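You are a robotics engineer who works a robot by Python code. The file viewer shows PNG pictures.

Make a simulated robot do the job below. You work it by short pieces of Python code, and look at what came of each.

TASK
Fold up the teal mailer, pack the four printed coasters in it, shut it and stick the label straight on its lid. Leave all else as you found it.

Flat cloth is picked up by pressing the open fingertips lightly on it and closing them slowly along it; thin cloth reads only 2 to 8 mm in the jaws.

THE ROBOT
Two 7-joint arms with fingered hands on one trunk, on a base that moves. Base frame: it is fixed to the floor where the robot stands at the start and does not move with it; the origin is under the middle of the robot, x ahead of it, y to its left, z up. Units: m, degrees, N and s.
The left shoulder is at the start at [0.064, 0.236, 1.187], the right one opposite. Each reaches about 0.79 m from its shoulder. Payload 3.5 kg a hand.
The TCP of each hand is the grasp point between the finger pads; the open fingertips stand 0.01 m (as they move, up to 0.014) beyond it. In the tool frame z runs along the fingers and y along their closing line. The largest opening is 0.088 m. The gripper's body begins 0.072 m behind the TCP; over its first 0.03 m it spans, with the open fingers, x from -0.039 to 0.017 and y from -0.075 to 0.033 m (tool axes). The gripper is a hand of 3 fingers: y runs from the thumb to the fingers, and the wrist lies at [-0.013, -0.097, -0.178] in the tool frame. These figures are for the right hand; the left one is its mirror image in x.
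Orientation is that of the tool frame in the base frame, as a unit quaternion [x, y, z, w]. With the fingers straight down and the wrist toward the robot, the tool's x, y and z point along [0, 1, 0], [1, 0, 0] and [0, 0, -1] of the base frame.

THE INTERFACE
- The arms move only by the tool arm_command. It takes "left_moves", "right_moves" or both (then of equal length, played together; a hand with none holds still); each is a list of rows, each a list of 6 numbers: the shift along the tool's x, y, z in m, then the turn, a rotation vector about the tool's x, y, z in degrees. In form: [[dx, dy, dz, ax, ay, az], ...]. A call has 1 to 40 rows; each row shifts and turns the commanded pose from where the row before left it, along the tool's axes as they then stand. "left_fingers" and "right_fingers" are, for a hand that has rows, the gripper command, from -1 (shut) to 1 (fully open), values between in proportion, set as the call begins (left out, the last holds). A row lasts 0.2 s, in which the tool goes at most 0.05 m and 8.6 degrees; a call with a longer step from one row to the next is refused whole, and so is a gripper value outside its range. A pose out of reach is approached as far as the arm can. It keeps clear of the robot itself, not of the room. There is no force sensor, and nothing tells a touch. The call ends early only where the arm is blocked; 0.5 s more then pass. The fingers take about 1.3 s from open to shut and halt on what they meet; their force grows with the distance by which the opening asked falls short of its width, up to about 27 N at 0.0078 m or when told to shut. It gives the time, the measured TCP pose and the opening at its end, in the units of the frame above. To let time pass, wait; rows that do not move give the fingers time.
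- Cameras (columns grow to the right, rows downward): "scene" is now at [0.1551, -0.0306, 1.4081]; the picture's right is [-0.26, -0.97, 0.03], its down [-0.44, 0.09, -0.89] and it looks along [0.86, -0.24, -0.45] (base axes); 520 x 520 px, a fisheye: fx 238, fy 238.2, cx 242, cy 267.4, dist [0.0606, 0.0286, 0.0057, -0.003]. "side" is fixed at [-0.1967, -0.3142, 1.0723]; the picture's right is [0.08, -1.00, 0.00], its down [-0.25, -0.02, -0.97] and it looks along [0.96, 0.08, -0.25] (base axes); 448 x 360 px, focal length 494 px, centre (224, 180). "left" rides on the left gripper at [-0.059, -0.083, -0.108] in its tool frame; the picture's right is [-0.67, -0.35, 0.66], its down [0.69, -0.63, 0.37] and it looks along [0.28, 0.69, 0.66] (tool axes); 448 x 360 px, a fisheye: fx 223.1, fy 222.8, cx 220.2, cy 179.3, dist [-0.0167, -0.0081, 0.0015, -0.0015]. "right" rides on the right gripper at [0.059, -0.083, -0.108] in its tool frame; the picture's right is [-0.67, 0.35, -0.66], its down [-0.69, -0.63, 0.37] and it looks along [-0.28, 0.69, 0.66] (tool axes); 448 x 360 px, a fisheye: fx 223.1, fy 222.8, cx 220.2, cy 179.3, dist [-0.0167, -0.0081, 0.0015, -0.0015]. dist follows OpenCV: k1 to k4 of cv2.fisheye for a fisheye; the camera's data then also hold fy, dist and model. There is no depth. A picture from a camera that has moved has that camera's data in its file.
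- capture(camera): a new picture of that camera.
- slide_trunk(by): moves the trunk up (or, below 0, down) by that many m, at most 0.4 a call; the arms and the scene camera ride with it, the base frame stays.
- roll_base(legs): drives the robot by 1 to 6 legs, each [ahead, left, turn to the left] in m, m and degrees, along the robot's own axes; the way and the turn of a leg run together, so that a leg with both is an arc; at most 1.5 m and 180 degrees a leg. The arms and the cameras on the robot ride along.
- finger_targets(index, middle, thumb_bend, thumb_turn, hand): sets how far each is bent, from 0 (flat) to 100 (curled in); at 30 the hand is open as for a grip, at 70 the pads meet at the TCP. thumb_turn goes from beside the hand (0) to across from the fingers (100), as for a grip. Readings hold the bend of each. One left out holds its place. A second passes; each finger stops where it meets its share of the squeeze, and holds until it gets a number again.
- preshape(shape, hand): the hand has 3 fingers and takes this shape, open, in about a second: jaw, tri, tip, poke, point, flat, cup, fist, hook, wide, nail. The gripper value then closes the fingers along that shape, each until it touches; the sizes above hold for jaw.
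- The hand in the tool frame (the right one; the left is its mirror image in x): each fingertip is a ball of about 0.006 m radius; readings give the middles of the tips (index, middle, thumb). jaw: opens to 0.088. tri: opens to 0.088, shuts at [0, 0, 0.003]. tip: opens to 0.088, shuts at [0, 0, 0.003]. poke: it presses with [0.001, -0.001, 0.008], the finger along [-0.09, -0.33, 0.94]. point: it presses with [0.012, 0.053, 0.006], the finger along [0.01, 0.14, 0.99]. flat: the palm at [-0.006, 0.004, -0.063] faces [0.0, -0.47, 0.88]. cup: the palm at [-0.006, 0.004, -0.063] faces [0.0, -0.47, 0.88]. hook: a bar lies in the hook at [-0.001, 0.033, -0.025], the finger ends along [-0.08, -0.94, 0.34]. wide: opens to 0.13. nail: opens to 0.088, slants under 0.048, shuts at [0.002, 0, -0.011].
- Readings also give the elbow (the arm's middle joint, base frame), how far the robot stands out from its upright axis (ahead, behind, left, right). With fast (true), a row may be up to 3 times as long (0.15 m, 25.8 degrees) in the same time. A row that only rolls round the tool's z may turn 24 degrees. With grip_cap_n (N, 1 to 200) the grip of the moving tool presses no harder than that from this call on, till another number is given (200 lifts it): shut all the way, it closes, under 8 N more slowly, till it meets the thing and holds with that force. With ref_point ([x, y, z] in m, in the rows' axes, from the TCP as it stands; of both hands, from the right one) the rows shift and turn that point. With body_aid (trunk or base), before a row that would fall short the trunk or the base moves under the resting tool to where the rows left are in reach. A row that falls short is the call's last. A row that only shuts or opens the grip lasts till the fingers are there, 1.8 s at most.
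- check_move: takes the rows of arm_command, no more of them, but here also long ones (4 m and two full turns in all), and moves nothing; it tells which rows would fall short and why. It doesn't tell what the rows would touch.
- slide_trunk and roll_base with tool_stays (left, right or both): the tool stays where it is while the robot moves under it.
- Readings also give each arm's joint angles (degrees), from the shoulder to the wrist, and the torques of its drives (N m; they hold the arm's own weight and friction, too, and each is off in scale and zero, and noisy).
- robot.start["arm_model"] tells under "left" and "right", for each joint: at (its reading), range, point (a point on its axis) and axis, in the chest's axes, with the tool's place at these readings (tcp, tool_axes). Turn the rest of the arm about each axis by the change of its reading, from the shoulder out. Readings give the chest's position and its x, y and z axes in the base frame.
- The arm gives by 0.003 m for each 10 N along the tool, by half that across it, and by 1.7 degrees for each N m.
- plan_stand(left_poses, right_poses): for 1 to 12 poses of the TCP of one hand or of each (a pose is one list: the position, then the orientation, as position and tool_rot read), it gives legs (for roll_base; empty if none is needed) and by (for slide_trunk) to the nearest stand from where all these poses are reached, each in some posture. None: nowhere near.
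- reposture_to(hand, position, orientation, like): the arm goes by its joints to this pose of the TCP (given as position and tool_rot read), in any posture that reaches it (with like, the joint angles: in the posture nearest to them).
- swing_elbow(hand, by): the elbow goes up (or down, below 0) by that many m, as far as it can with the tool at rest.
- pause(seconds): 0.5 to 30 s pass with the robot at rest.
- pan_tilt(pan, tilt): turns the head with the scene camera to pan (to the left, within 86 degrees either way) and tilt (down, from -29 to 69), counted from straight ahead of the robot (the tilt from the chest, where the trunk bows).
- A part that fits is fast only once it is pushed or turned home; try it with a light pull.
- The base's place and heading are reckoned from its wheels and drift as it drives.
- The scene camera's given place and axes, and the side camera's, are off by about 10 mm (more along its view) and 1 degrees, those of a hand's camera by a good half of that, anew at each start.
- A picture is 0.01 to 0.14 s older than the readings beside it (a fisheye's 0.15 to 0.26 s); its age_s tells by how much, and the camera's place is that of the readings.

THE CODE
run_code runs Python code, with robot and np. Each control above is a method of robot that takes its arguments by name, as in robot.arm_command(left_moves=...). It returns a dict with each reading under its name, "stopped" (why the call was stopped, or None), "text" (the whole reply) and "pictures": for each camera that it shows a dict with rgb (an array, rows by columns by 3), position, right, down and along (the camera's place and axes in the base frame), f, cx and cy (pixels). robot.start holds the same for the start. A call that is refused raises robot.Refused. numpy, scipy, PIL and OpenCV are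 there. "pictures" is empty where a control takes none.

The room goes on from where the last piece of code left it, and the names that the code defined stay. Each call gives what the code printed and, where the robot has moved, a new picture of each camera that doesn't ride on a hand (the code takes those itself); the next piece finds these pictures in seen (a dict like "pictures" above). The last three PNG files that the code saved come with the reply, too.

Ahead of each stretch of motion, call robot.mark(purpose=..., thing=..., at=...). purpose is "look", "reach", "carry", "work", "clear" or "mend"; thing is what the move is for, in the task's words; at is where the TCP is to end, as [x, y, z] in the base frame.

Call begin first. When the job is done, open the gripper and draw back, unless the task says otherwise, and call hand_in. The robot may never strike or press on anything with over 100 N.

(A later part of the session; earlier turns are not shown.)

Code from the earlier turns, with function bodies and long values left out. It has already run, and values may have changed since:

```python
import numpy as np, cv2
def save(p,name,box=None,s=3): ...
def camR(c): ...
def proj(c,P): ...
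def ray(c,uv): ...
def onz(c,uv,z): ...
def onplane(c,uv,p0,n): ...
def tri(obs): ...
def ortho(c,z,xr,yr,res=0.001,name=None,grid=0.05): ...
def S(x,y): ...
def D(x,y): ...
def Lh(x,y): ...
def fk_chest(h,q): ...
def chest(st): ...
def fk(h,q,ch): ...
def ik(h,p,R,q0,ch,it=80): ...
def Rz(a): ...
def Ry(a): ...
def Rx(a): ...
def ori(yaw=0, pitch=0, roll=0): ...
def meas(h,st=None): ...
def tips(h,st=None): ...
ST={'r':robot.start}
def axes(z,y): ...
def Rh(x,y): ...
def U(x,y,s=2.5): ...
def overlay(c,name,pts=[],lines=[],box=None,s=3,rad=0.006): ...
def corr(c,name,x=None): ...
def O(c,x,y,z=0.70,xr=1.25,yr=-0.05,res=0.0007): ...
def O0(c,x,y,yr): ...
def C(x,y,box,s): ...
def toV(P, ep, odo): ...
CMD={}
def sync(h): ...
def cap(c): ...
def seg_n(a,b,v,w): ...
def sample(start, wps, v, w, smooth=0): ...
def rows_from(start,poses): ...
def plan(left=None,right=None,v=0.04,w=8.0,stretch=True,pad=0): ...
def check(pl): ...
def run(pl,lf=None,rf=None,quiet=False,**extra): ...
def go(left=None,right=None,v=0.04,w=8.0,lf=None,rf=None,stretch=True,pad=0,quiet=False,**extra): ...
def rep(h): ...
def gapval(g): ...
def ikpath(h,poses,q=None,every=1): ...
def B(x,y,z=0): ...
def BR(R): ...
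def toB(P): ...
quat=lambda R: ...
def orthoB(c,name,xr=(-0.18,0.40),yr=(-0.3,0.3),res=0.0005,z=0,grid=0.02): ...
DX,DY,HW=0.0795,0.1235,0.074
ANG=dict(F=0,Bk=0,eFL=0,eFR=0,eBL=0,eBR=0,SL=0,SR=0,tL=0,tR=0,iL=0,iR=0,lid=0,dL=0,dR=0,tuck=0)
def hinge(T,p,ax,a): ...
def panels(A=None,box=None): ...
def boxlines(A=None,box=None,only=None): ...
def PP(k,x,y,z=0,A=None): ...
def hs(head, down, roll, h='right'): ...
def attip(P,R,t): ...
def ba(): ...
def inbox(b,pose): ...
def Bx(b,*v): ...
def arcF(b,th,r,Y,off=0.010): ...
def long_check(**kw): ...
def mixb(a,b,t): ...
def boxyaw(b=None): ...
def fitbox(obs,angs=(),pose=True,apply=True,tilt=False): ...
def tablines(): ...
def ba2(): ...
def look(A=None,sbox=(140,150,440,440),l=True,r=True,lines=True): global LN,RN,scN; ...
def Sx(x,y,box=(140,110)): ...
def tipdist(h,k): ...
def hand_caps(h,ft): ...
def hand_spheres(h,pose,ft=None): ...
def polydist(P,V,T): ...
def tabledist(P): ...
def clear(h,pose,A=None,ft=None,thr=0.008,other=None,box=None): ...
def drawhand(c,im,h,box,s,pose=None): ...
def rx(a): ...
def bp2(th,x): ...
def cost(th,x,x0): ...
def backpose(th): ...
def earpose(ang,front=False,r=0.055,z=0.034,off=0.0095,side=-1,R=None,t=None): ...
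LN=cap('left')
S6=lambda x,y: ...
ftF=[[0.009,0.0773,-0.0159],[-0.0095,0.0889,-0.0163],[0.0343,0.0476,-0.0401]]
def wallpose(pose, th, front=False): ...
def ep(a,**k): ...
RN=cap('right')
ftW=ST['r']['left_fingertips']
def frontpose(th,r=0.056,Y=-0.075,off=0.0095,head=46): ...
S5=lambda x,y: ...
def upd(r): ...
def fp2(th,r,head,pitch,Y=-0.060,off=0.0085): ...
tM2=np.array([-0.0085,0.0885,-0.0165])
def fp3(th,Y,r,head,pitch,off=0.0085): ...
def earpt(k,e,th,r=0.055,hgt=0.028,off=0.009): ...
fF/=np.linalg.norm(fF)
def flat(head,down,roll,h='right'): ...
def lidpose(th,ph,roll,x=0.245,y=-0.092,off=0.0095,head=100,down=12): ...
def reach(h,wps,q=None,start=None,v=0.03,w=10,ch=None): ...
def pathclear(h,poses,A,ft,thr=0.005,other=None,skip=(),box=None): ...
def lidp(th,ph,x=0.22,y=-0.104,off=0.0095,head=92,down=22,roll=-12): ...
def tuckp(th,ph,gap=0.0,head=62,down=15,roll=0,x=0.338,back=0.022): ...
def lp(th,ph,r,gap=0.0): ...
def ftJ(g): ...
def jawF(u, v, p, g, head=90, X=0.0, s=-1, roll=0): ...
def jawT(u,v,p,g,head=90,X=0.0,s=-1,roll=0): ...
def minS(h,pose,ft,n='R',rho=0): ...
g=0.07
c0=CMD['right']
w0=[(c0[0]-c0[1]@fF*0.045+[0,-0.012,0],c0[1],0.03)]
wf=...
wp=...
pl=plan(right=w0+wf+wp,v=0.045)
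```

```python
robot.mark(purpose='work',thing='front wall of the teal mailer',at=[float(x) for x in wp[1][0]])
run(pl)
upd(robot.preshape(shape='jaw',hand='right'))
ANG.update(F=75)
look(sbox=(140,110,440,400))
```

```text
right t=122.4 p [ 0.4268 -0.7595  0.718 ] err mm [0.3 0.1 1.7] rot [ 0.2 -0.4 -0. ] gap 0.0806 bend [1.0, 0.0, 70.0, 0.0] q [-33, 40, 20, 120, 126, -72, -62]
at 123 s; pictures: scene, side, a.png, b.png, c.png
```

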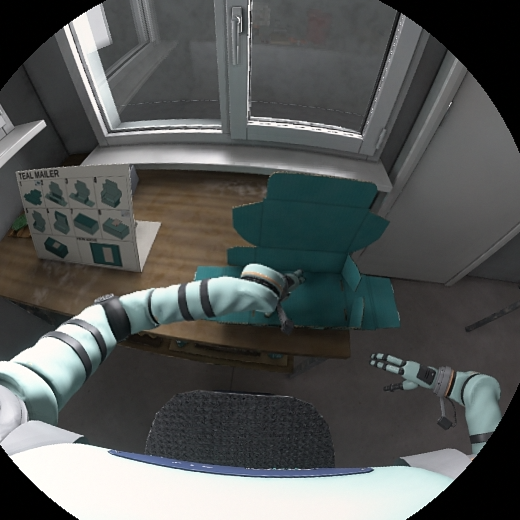

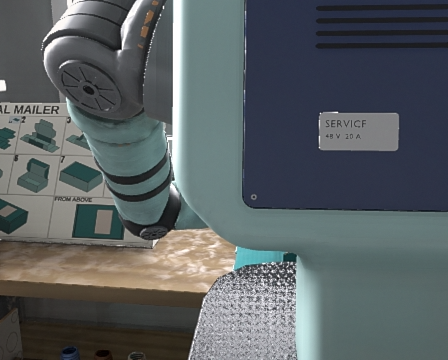

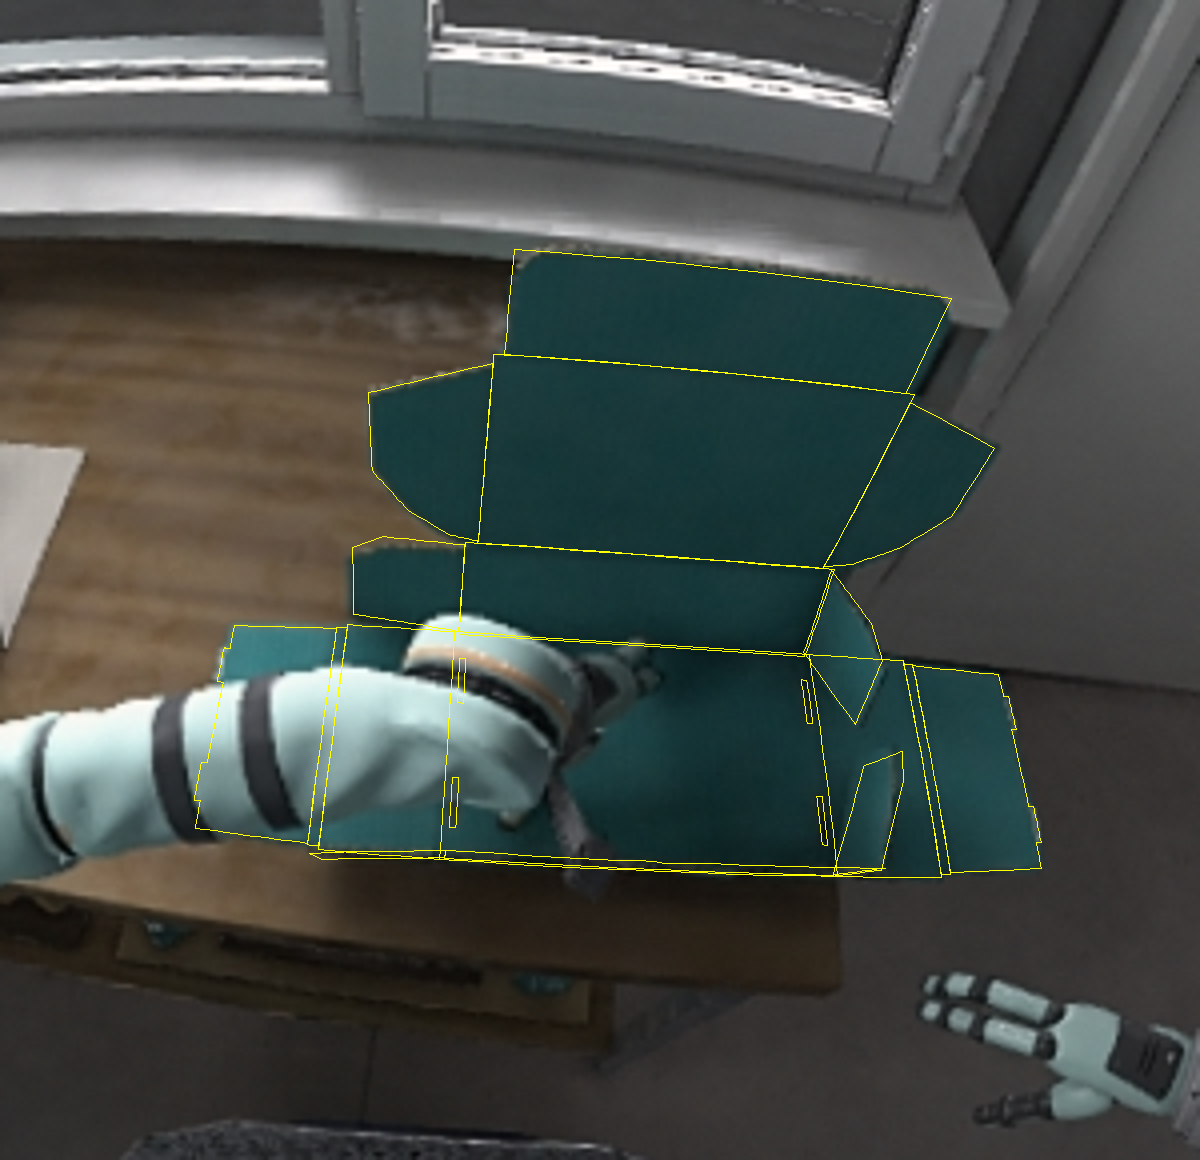

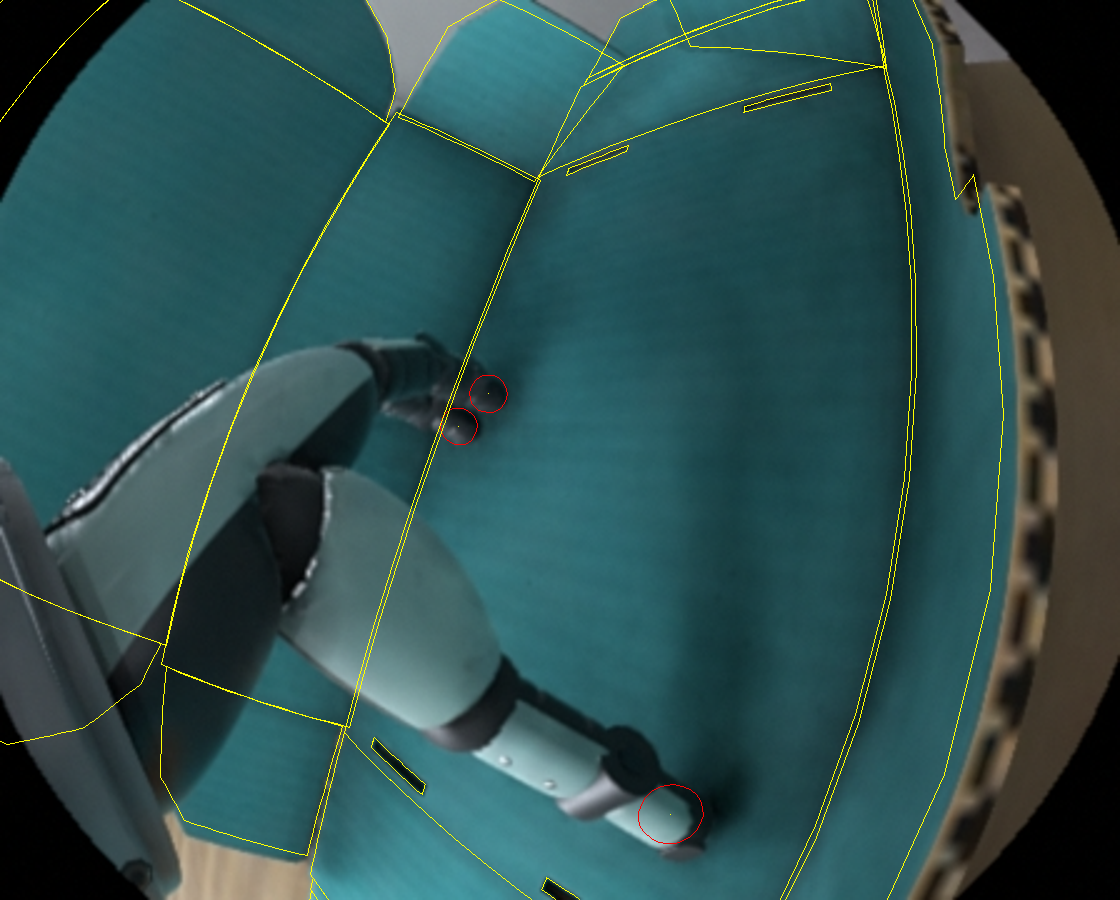

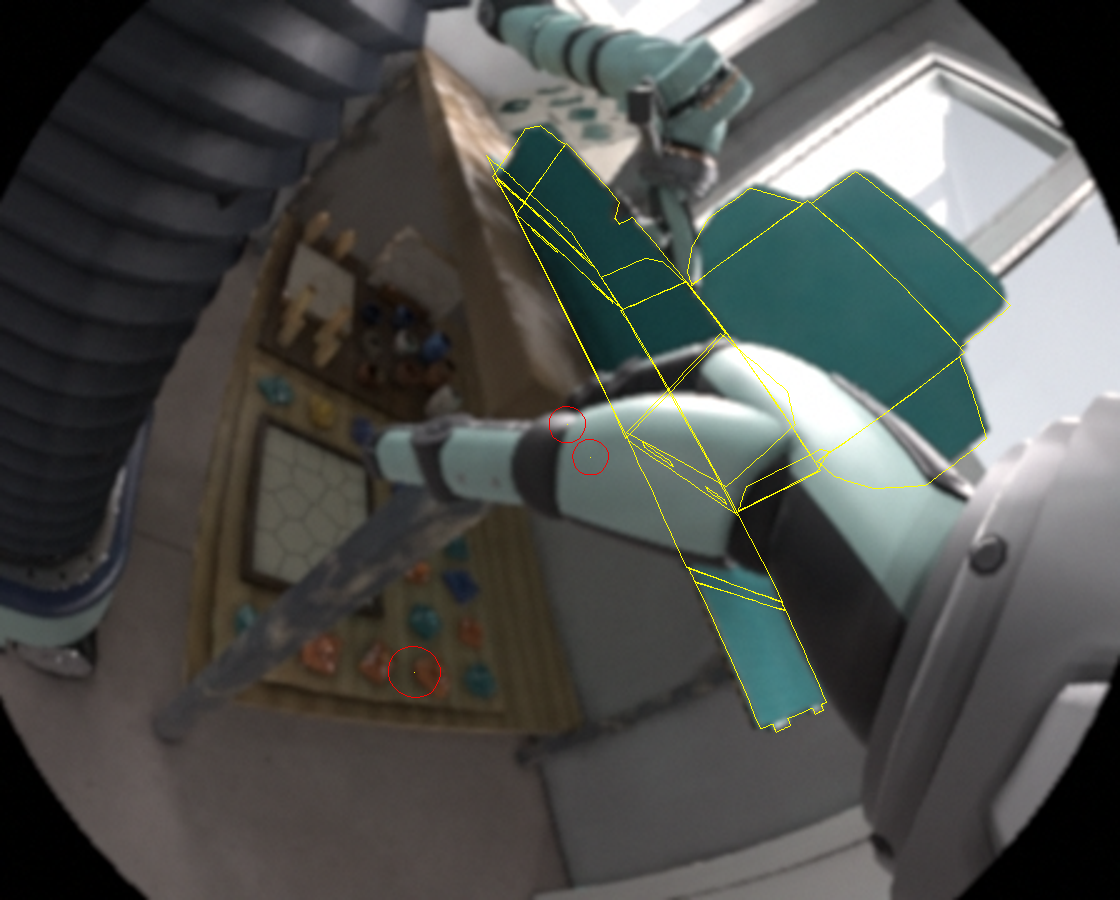

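```python
ANG.update(F=74,Bk=71,lid=18,eFR=75)
g=0.045; RO=-30
raiseK=[(-0.042,-0.064,38),(-0.044,-0.02,42),(-0.042,0.015,45),(-0.034,0.044,48),(-0.019,0.064,52),(-0.009,0.076,55)]
ps=[jawF(u,v,p,g,90,X=-0.005,roll=RO) for u,v,p in raiseK]
for k,p in zip(raiseK,ps):
    th=toB(p[0]+p[1]@np.array(ftJ(g)[2]))
    print(k,minS('right',p,ftJ(g)),'thumb',round(th[1]+DY,3),round(th[2],3),{a:b for a,b in clear('right',p,None,ftJ(g),0.012,other=(meas('left'),ftW)).items() if a[:2] not in('SR','tR','iR')})
pre=jawF(-0.055,-0.062,30,g,75,X=-0.115,roll=-20)
pl=plan(right=[pre,ps[0]],v=0.04); print(len(pl['right']),pathclear('right',pl['right'],None,ftJ(0.07),0.012))
e,m,Q=reach('right',[pre]+ps); print(e,m); print(Q[::3].round())
pl=plan(right=[pre,ps[0]]+[p+(0.018,) for p in ps[1:]],v=0.04); check(pl);
```

```text
(-0.042, -0.064, 38) (np.float64(-2.0), np.str_('ring'), 0.184) thumb -0.087 -0.099 {}
(-0.044, -0.02, 42) (np.float64(28.0), np.str_('f'), 0.057) thumb -0.087 -0.058 {}
(-0.042, 0.015, 45) (np.float64(51.0), np.str_('f'), 0.075) thumb -0.082 -0.025 {}
(-0.034, 0.044, 48) (np.float64(66.0), np.str_('f'), 0.073) thumb -0.072 0.002 {'eFR:f': 10}
(-0.019, 0.064, 52) (np.float64(81.0), np.str_('f'), 0.064) thumb -0.054 0.019 {'eFR:f': 2}
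(-0.009, 0.076, 55) (np.float64(90.0), np.str_('f'), 0.074) thumb -0.042 0.029 {'eFR:f': 8}
6 {'SR:f': (9, 3), 'SR:palm': (10, 4), 'tR:f': (10, 4), 'tR:palm': (7, 4), 'iR:f': (11, 4), 'iR:ring': (2, 5), 'iR:palm': (4, 4)}
9.537276208342286e-05 13.194611702487862
[[ -28.   36.   19.  114.  126.  -75.  -70.]
 [ -12.   28.   16.   93.  133.  -85.  -92.]
 [   6.   29.   15.   73.  140.  -97.  -96.]
 [   8.   30.   17.   77.  147. -101.  -87.]
 [   7.   25.   20.   90.  151.  -98.  -76.]]
every row is in reach
right fingertips at the last pose, as now bent (base frame): [[0.603, -0.667, 0.818], [0.616, -0.672, 0.821], [0.6, -0.719, 0.738]]
at 123 s; pictures: scene, side
```

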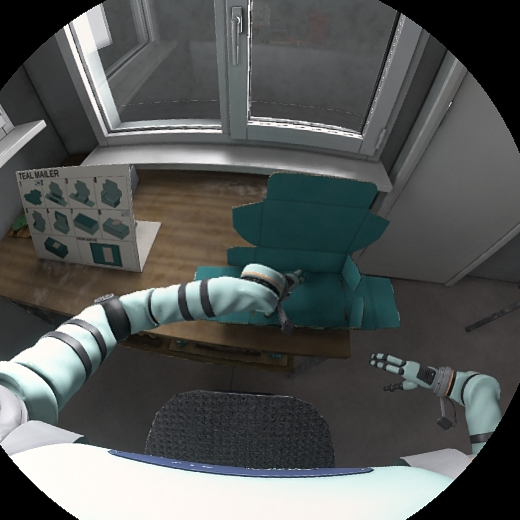

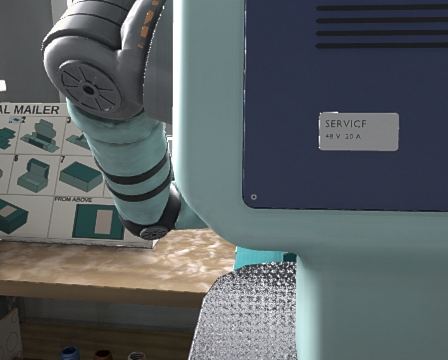

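```python
ps[0]=jawF(-0.042,-0.071,39,g,90,X=-0.005,roll=RO)
pre=jawF(-0.055,-0.066,31,g,75,X=-0.115,roll=-20)
pl=plan(right=[pre,ps[0]]+[p+(0.018,) for p in ps[1:4]]+[p+(0.012,) for p in ps[4:]],v=0.04)
robot.mark(purpose='work',thing='right side wall of the teal mailer',at=[float(x) for x in ps[-1][0]])
run(pl,rf=gapval(g))
ANG.update(SR=88,eFR=89,eBR=89)
look(sbox=(220,170,440,380))
print(toB(tips('right')),ST['r']['right_fingertips'])
```

```text
right t=127.0 p [ 0.6057 -0.6992  0.7784] err mm [-1.2  0.5  2.6] rot [ 0.1 -0.1  0.3] gap 0.0437 bend [51.0, 49.0, 50.0, 100.0] q [4, 32, 13, 91, 155, -90, -83]
[[-0.0121 -0.1307  0.0745]
 [-0.0006 -0.1346  0.0812]
 [-0.0083 -0.1658  0.0318]] [[0.0047, 0.0259, 0.0032], [-0.0088, 0.0291, 0.0028], [-0.0005, -0.0293, 0.0011]]
at 127 s; pictures: scene, side, a.png, b.png, c.png
```

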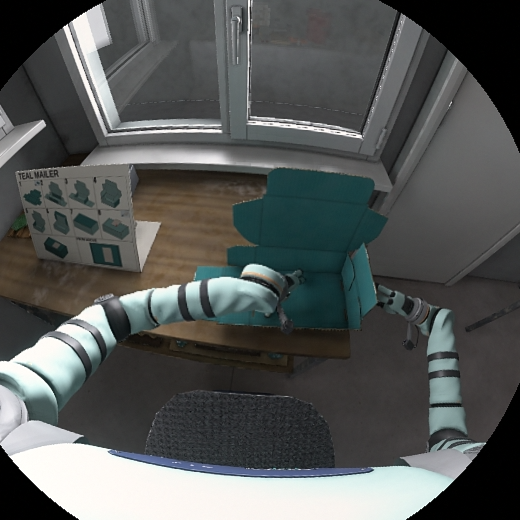

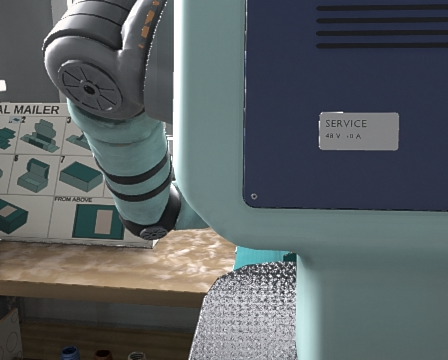

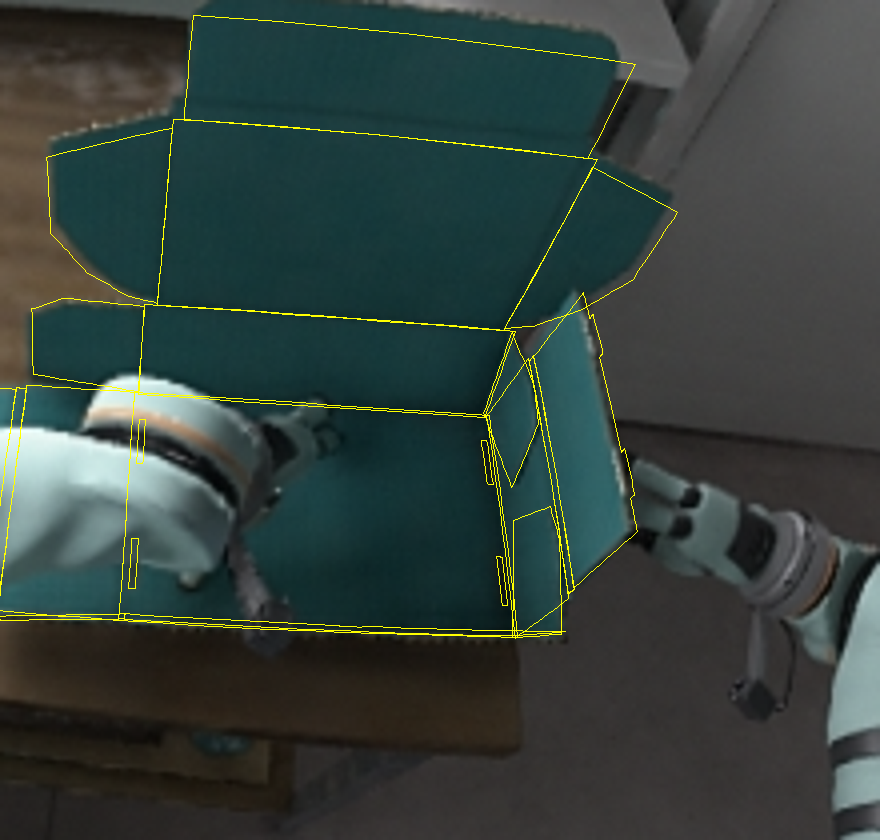

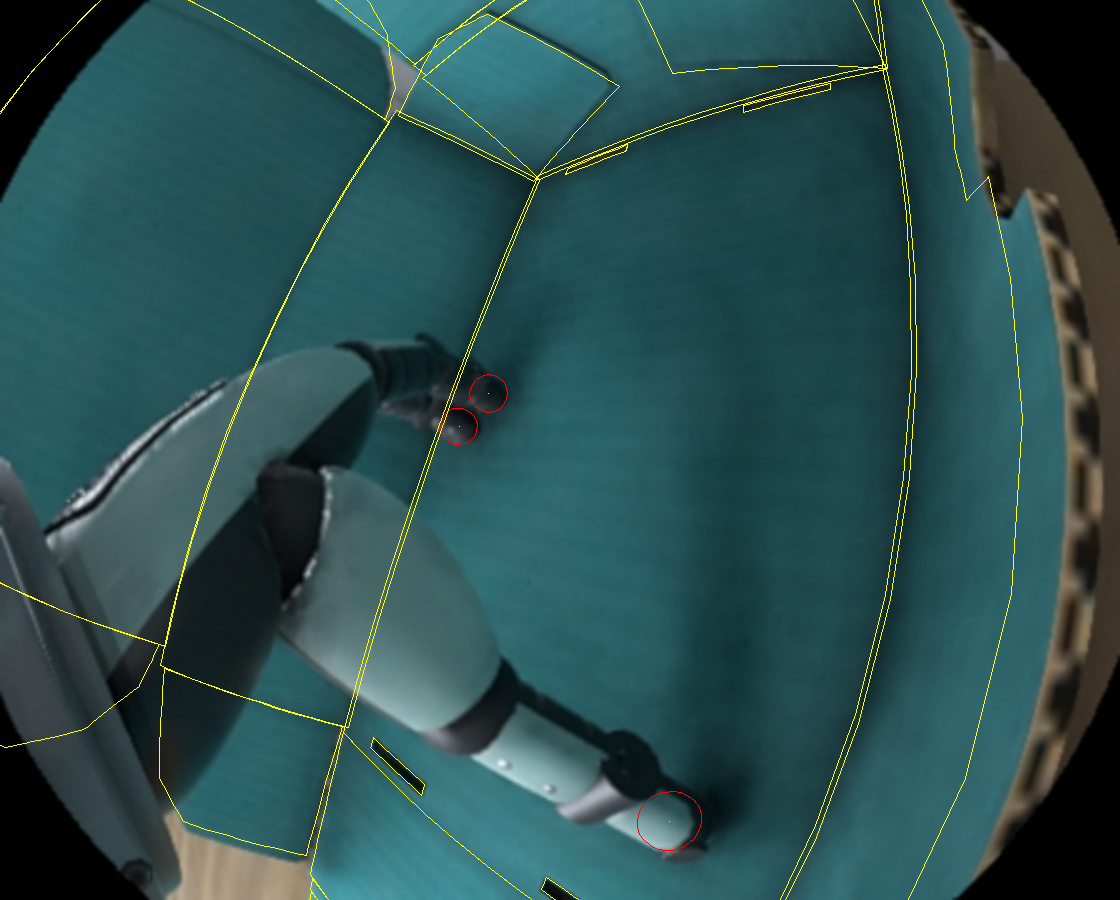

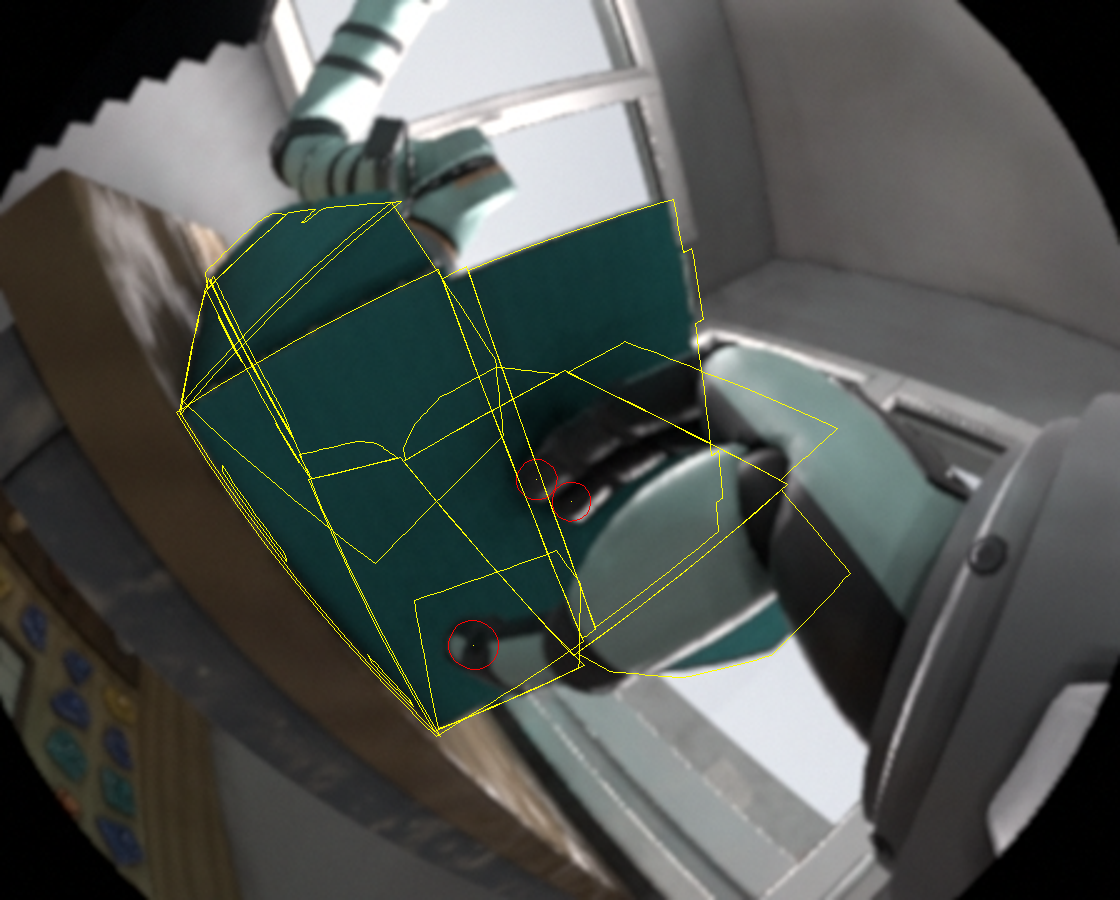

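```python
ANG.update(F=71,Bk=69,SR=89)
rollK=[(0.004,0.093,55,-30),(0.021,0.101,54,-30),(0.033,0.096,45,-29),(0.041,0.082,32,-27),(0.0455,0.065,20,-24),(0.0475,0.048,12,-21)]
rp=[jawF(u,v-0.002,p,g,90,X=-0.003,roll=ro) for u,v,p,ro in rollK]
for k,p,rho in zip(rollK,rp,(22,50,70,92,113,131)):
    th=toB(p[0]+p[1]@np.array(ftJ(g)[2]))
    print(k,'thumb',round(th[1]+DY,4),round(th[2],3),clear('right',p,{'tR':rho/2,'iR':rho/2},ftJ(g),0.008,other=(meas('left'),ftW)))
print(reach('right',rp)[:2])
robot.mark(purpose='work',thing='right inner wall of the teal mailer',at=[float(x) for x in rp[-1][0]])
go(right=rp,v=0.010,w=4.5)
ANG.update(tR=65,iR=66)
look(sbox=(220,170,440,380))
print(toB(tips('right')),ST['r']['right_fingertips'])
```

```text
(0.004, 0.093, 55, -30) thumb -0.0289 0.044 {'tR:f': 5, 'iR:f': -6}
(0.021, 0.101, 54, -30) thumb -0.0127 0.053 {'SR:th': 4, 'iR:f': -7}
(0.033, 0.096, 45, -29) thumb -0.0075 0.054 {'SR:th': -1, 'iR:f': -6}
(0.041, 0.082, 32, -27) thumb -0.0075 0.05 {'SR:th': -1, 'iR:f': -6}
(0.0455, 0.065, 20, -24) thumb -0.0082 0.044 {'eFR:th': 8, 'SR:th': 0, 'iR:f': -6}
(0.0475, 0.048, 12, -21) thumb -0.0084 0.035 {'eFR:th': 6, 'SR:th': 0, 'iR:f': -4}
(np.float64(8.270987387744926e-05), np.float64(14.276120138738548))
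right t=130.3 p [ 0.6082 -0.6535  0.7677] err mm [-1.3  0.4  3.4] rot [-0.1 -0.3  0.3] gap 0.0423 bend [55.0, 50.0, 50.0, 100.0] q [11, 49, -3, 116, 108, -76, -54]
[[-0.0118 -0.0816  0.0453]
 [ 0.0022 -0.0765  0.0504]
 [-0.0062 -0.1324  0.0386]] [[0.0059, 0.0219, 0.0029], [-0.0087, 0.0278, 0.0043], [-0.0005, -0.0293, 0.0011]]
at 130 s; pictures: scene, side, a.png, b.png, c.png
```

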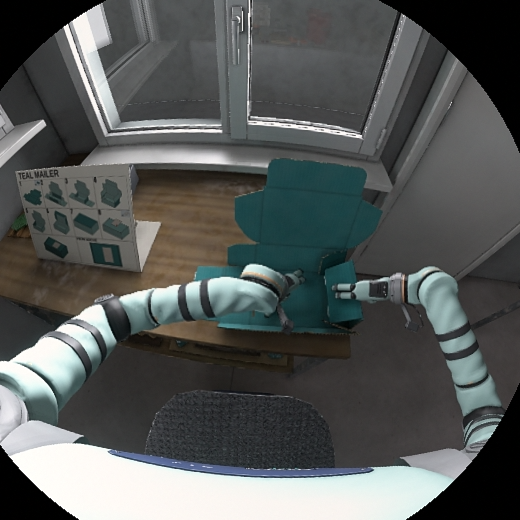

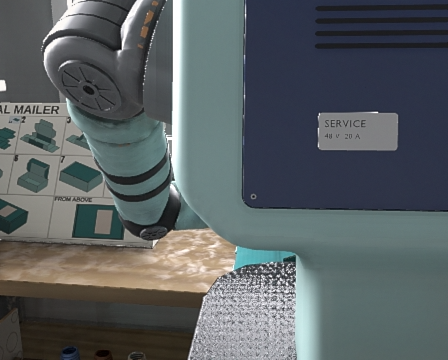

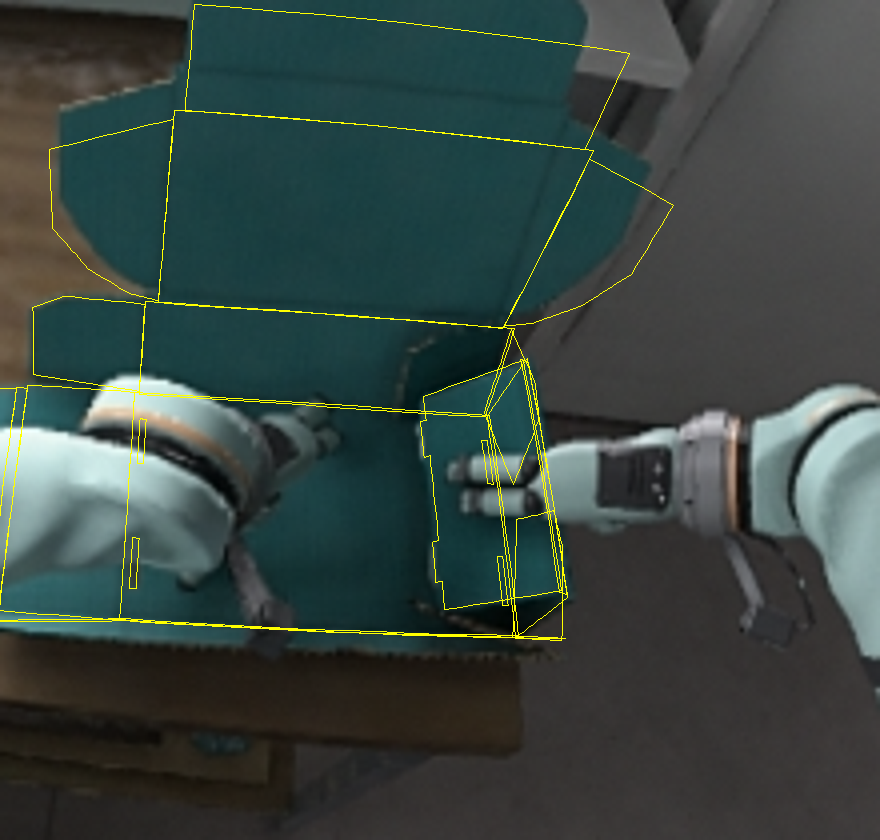

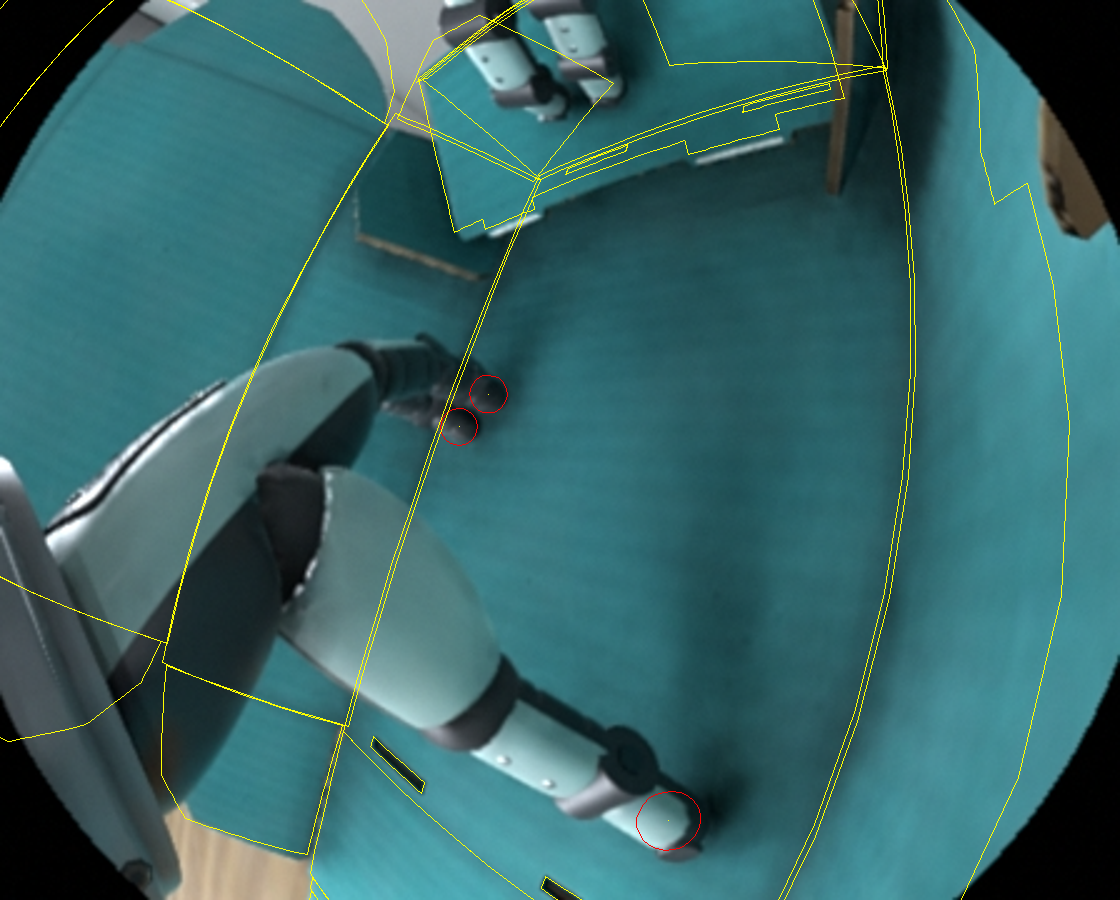

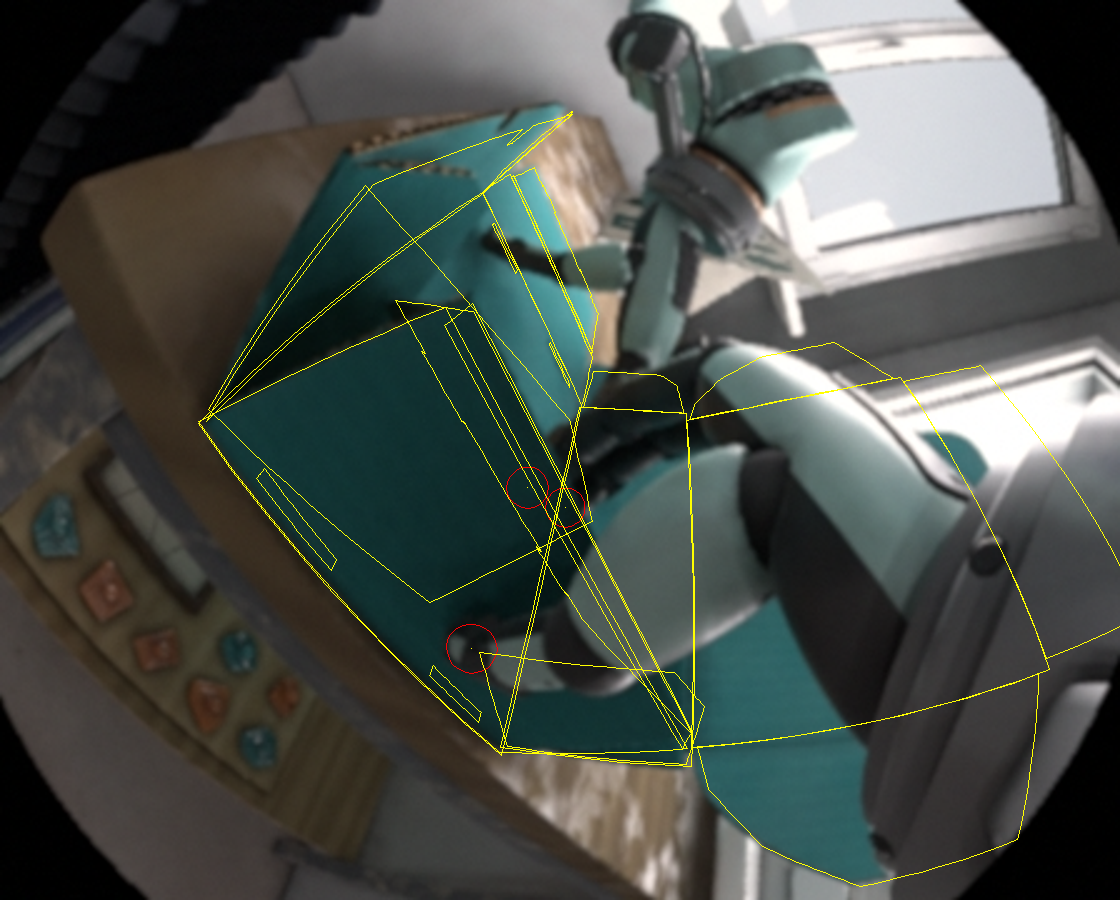

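```python
roof=jawF(0.0365,0.0865,38,g,90,X=-0.003,roll=-24)
for rho in (80,85,90,95): print(rho,clear('right',(roof[0]+[0,0,0.003],roof[1]),{'tR':rho/2,'iR':rho/2},ST['r']['right_fingertips'],0.008))
robot.mark(purpose='mend',thing='right inner wall and ears of the teal mailer',at=[float(x) for x in roof[0]])
go(right=[rp[4],rp[3],roof],v=0.011,w=5)
ANG.update(tR=44,iR=44,F=62,Bk=62,lid=17,eFR=145,eBR=145)
look(sbox=(220,170,440,380))
print(toB(tips('right')),ST['r']['right_fingertips'])
```

```text
80 {'SR:th': 1, 'iR:f': -7}
85 {'SR:th': 1, 'iR:f': -4}
90 {'SR:th': 1, 'iR:f': -1}
95 {'SR:th': 1, 'iR:f': 2}
right t=132.0 p [ 0.6086 -0.6601  0.7969] err mm [-0.8  0.1  4.2] rot [ 0.  -0.6 -0.1] gap 0.041 bend [50.0, 53.0, 50.0, 100.0] q [6, 40, 7, 106, 136, -77, -72]
[[-0.0095 -0.0846  0.0882]
 [ 0.0026 -0.0916  0.0907]
 [-0.0063 -0.1301  0.0571]] [[0.0046, 0.0288, 0.0038], [-0.009, 0.0247, 0.0031], [0.0004, -0.0262, 0.0018]]
at 132 s; pictures: scene, side, a.png, b.png, c.png
```

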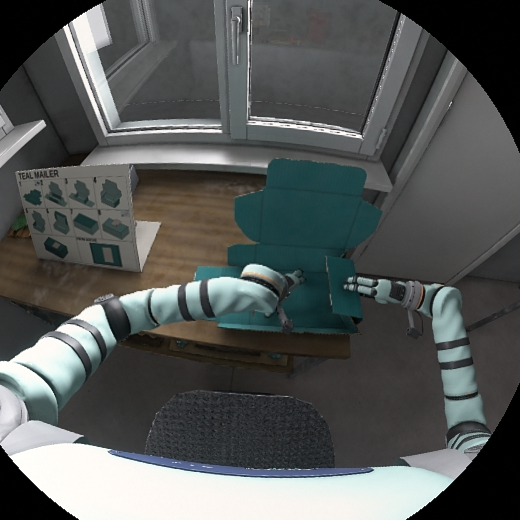

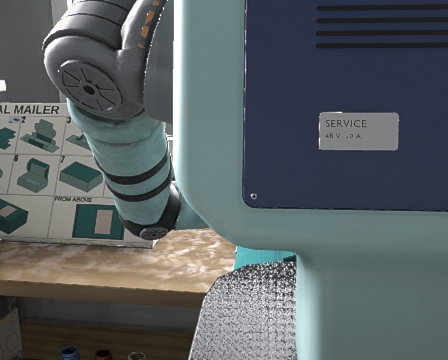

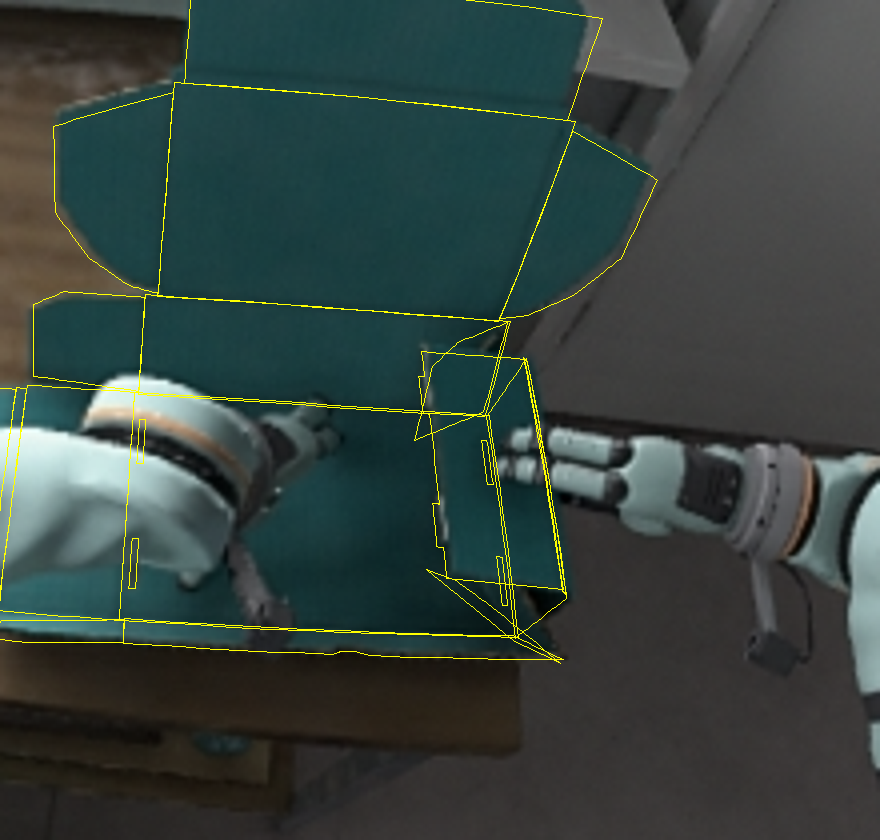

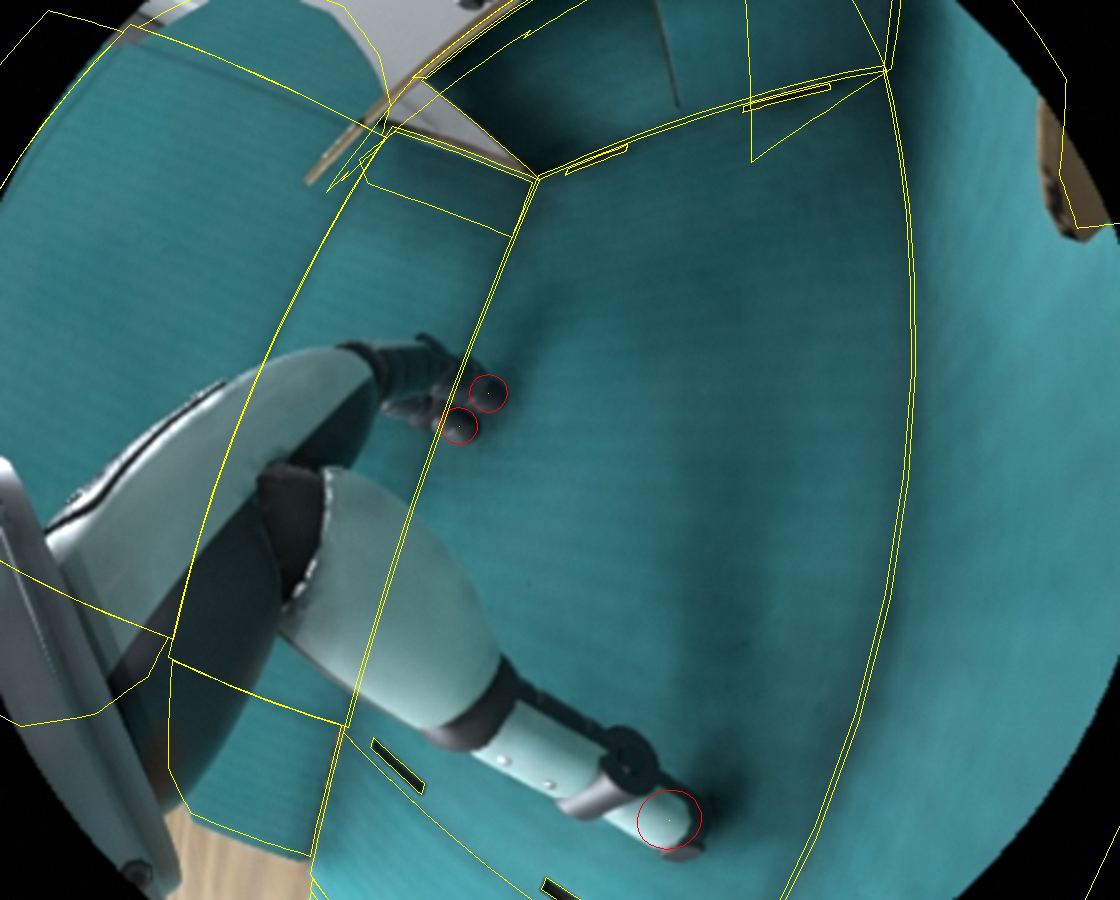

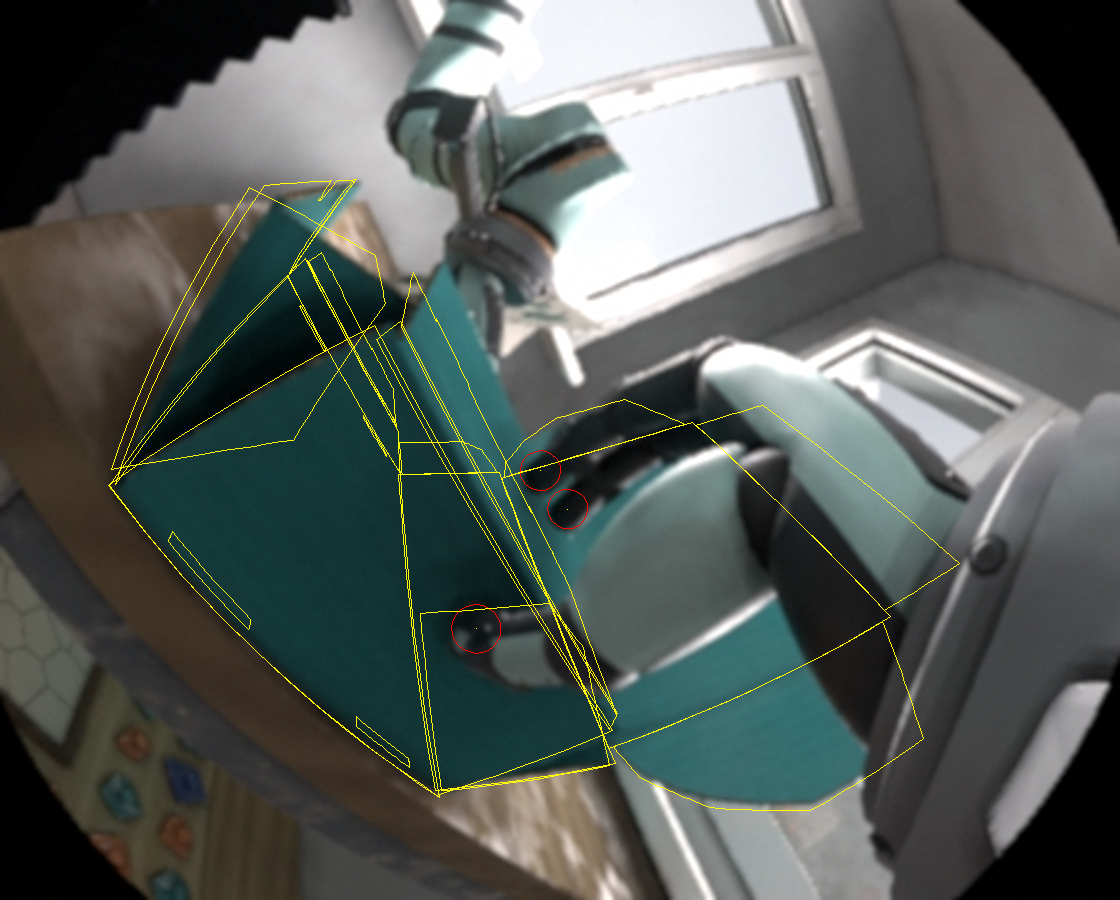

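```python
def gam(c,g=0.6):
    d=dict(c); d['rgb']=(255*(c['rgb']/255.)**g).astype(np.uint8); return d
save(gam(LN),'a.png',(90,0,380,130),4.2)
save(gam(scN),'b.png',(300,235,390,345),9)
save(gam(RN),'c.png',(30,50,280,340),3.5)
```

```text
at 132 s; pictures: a.png, b.png, c.png
```

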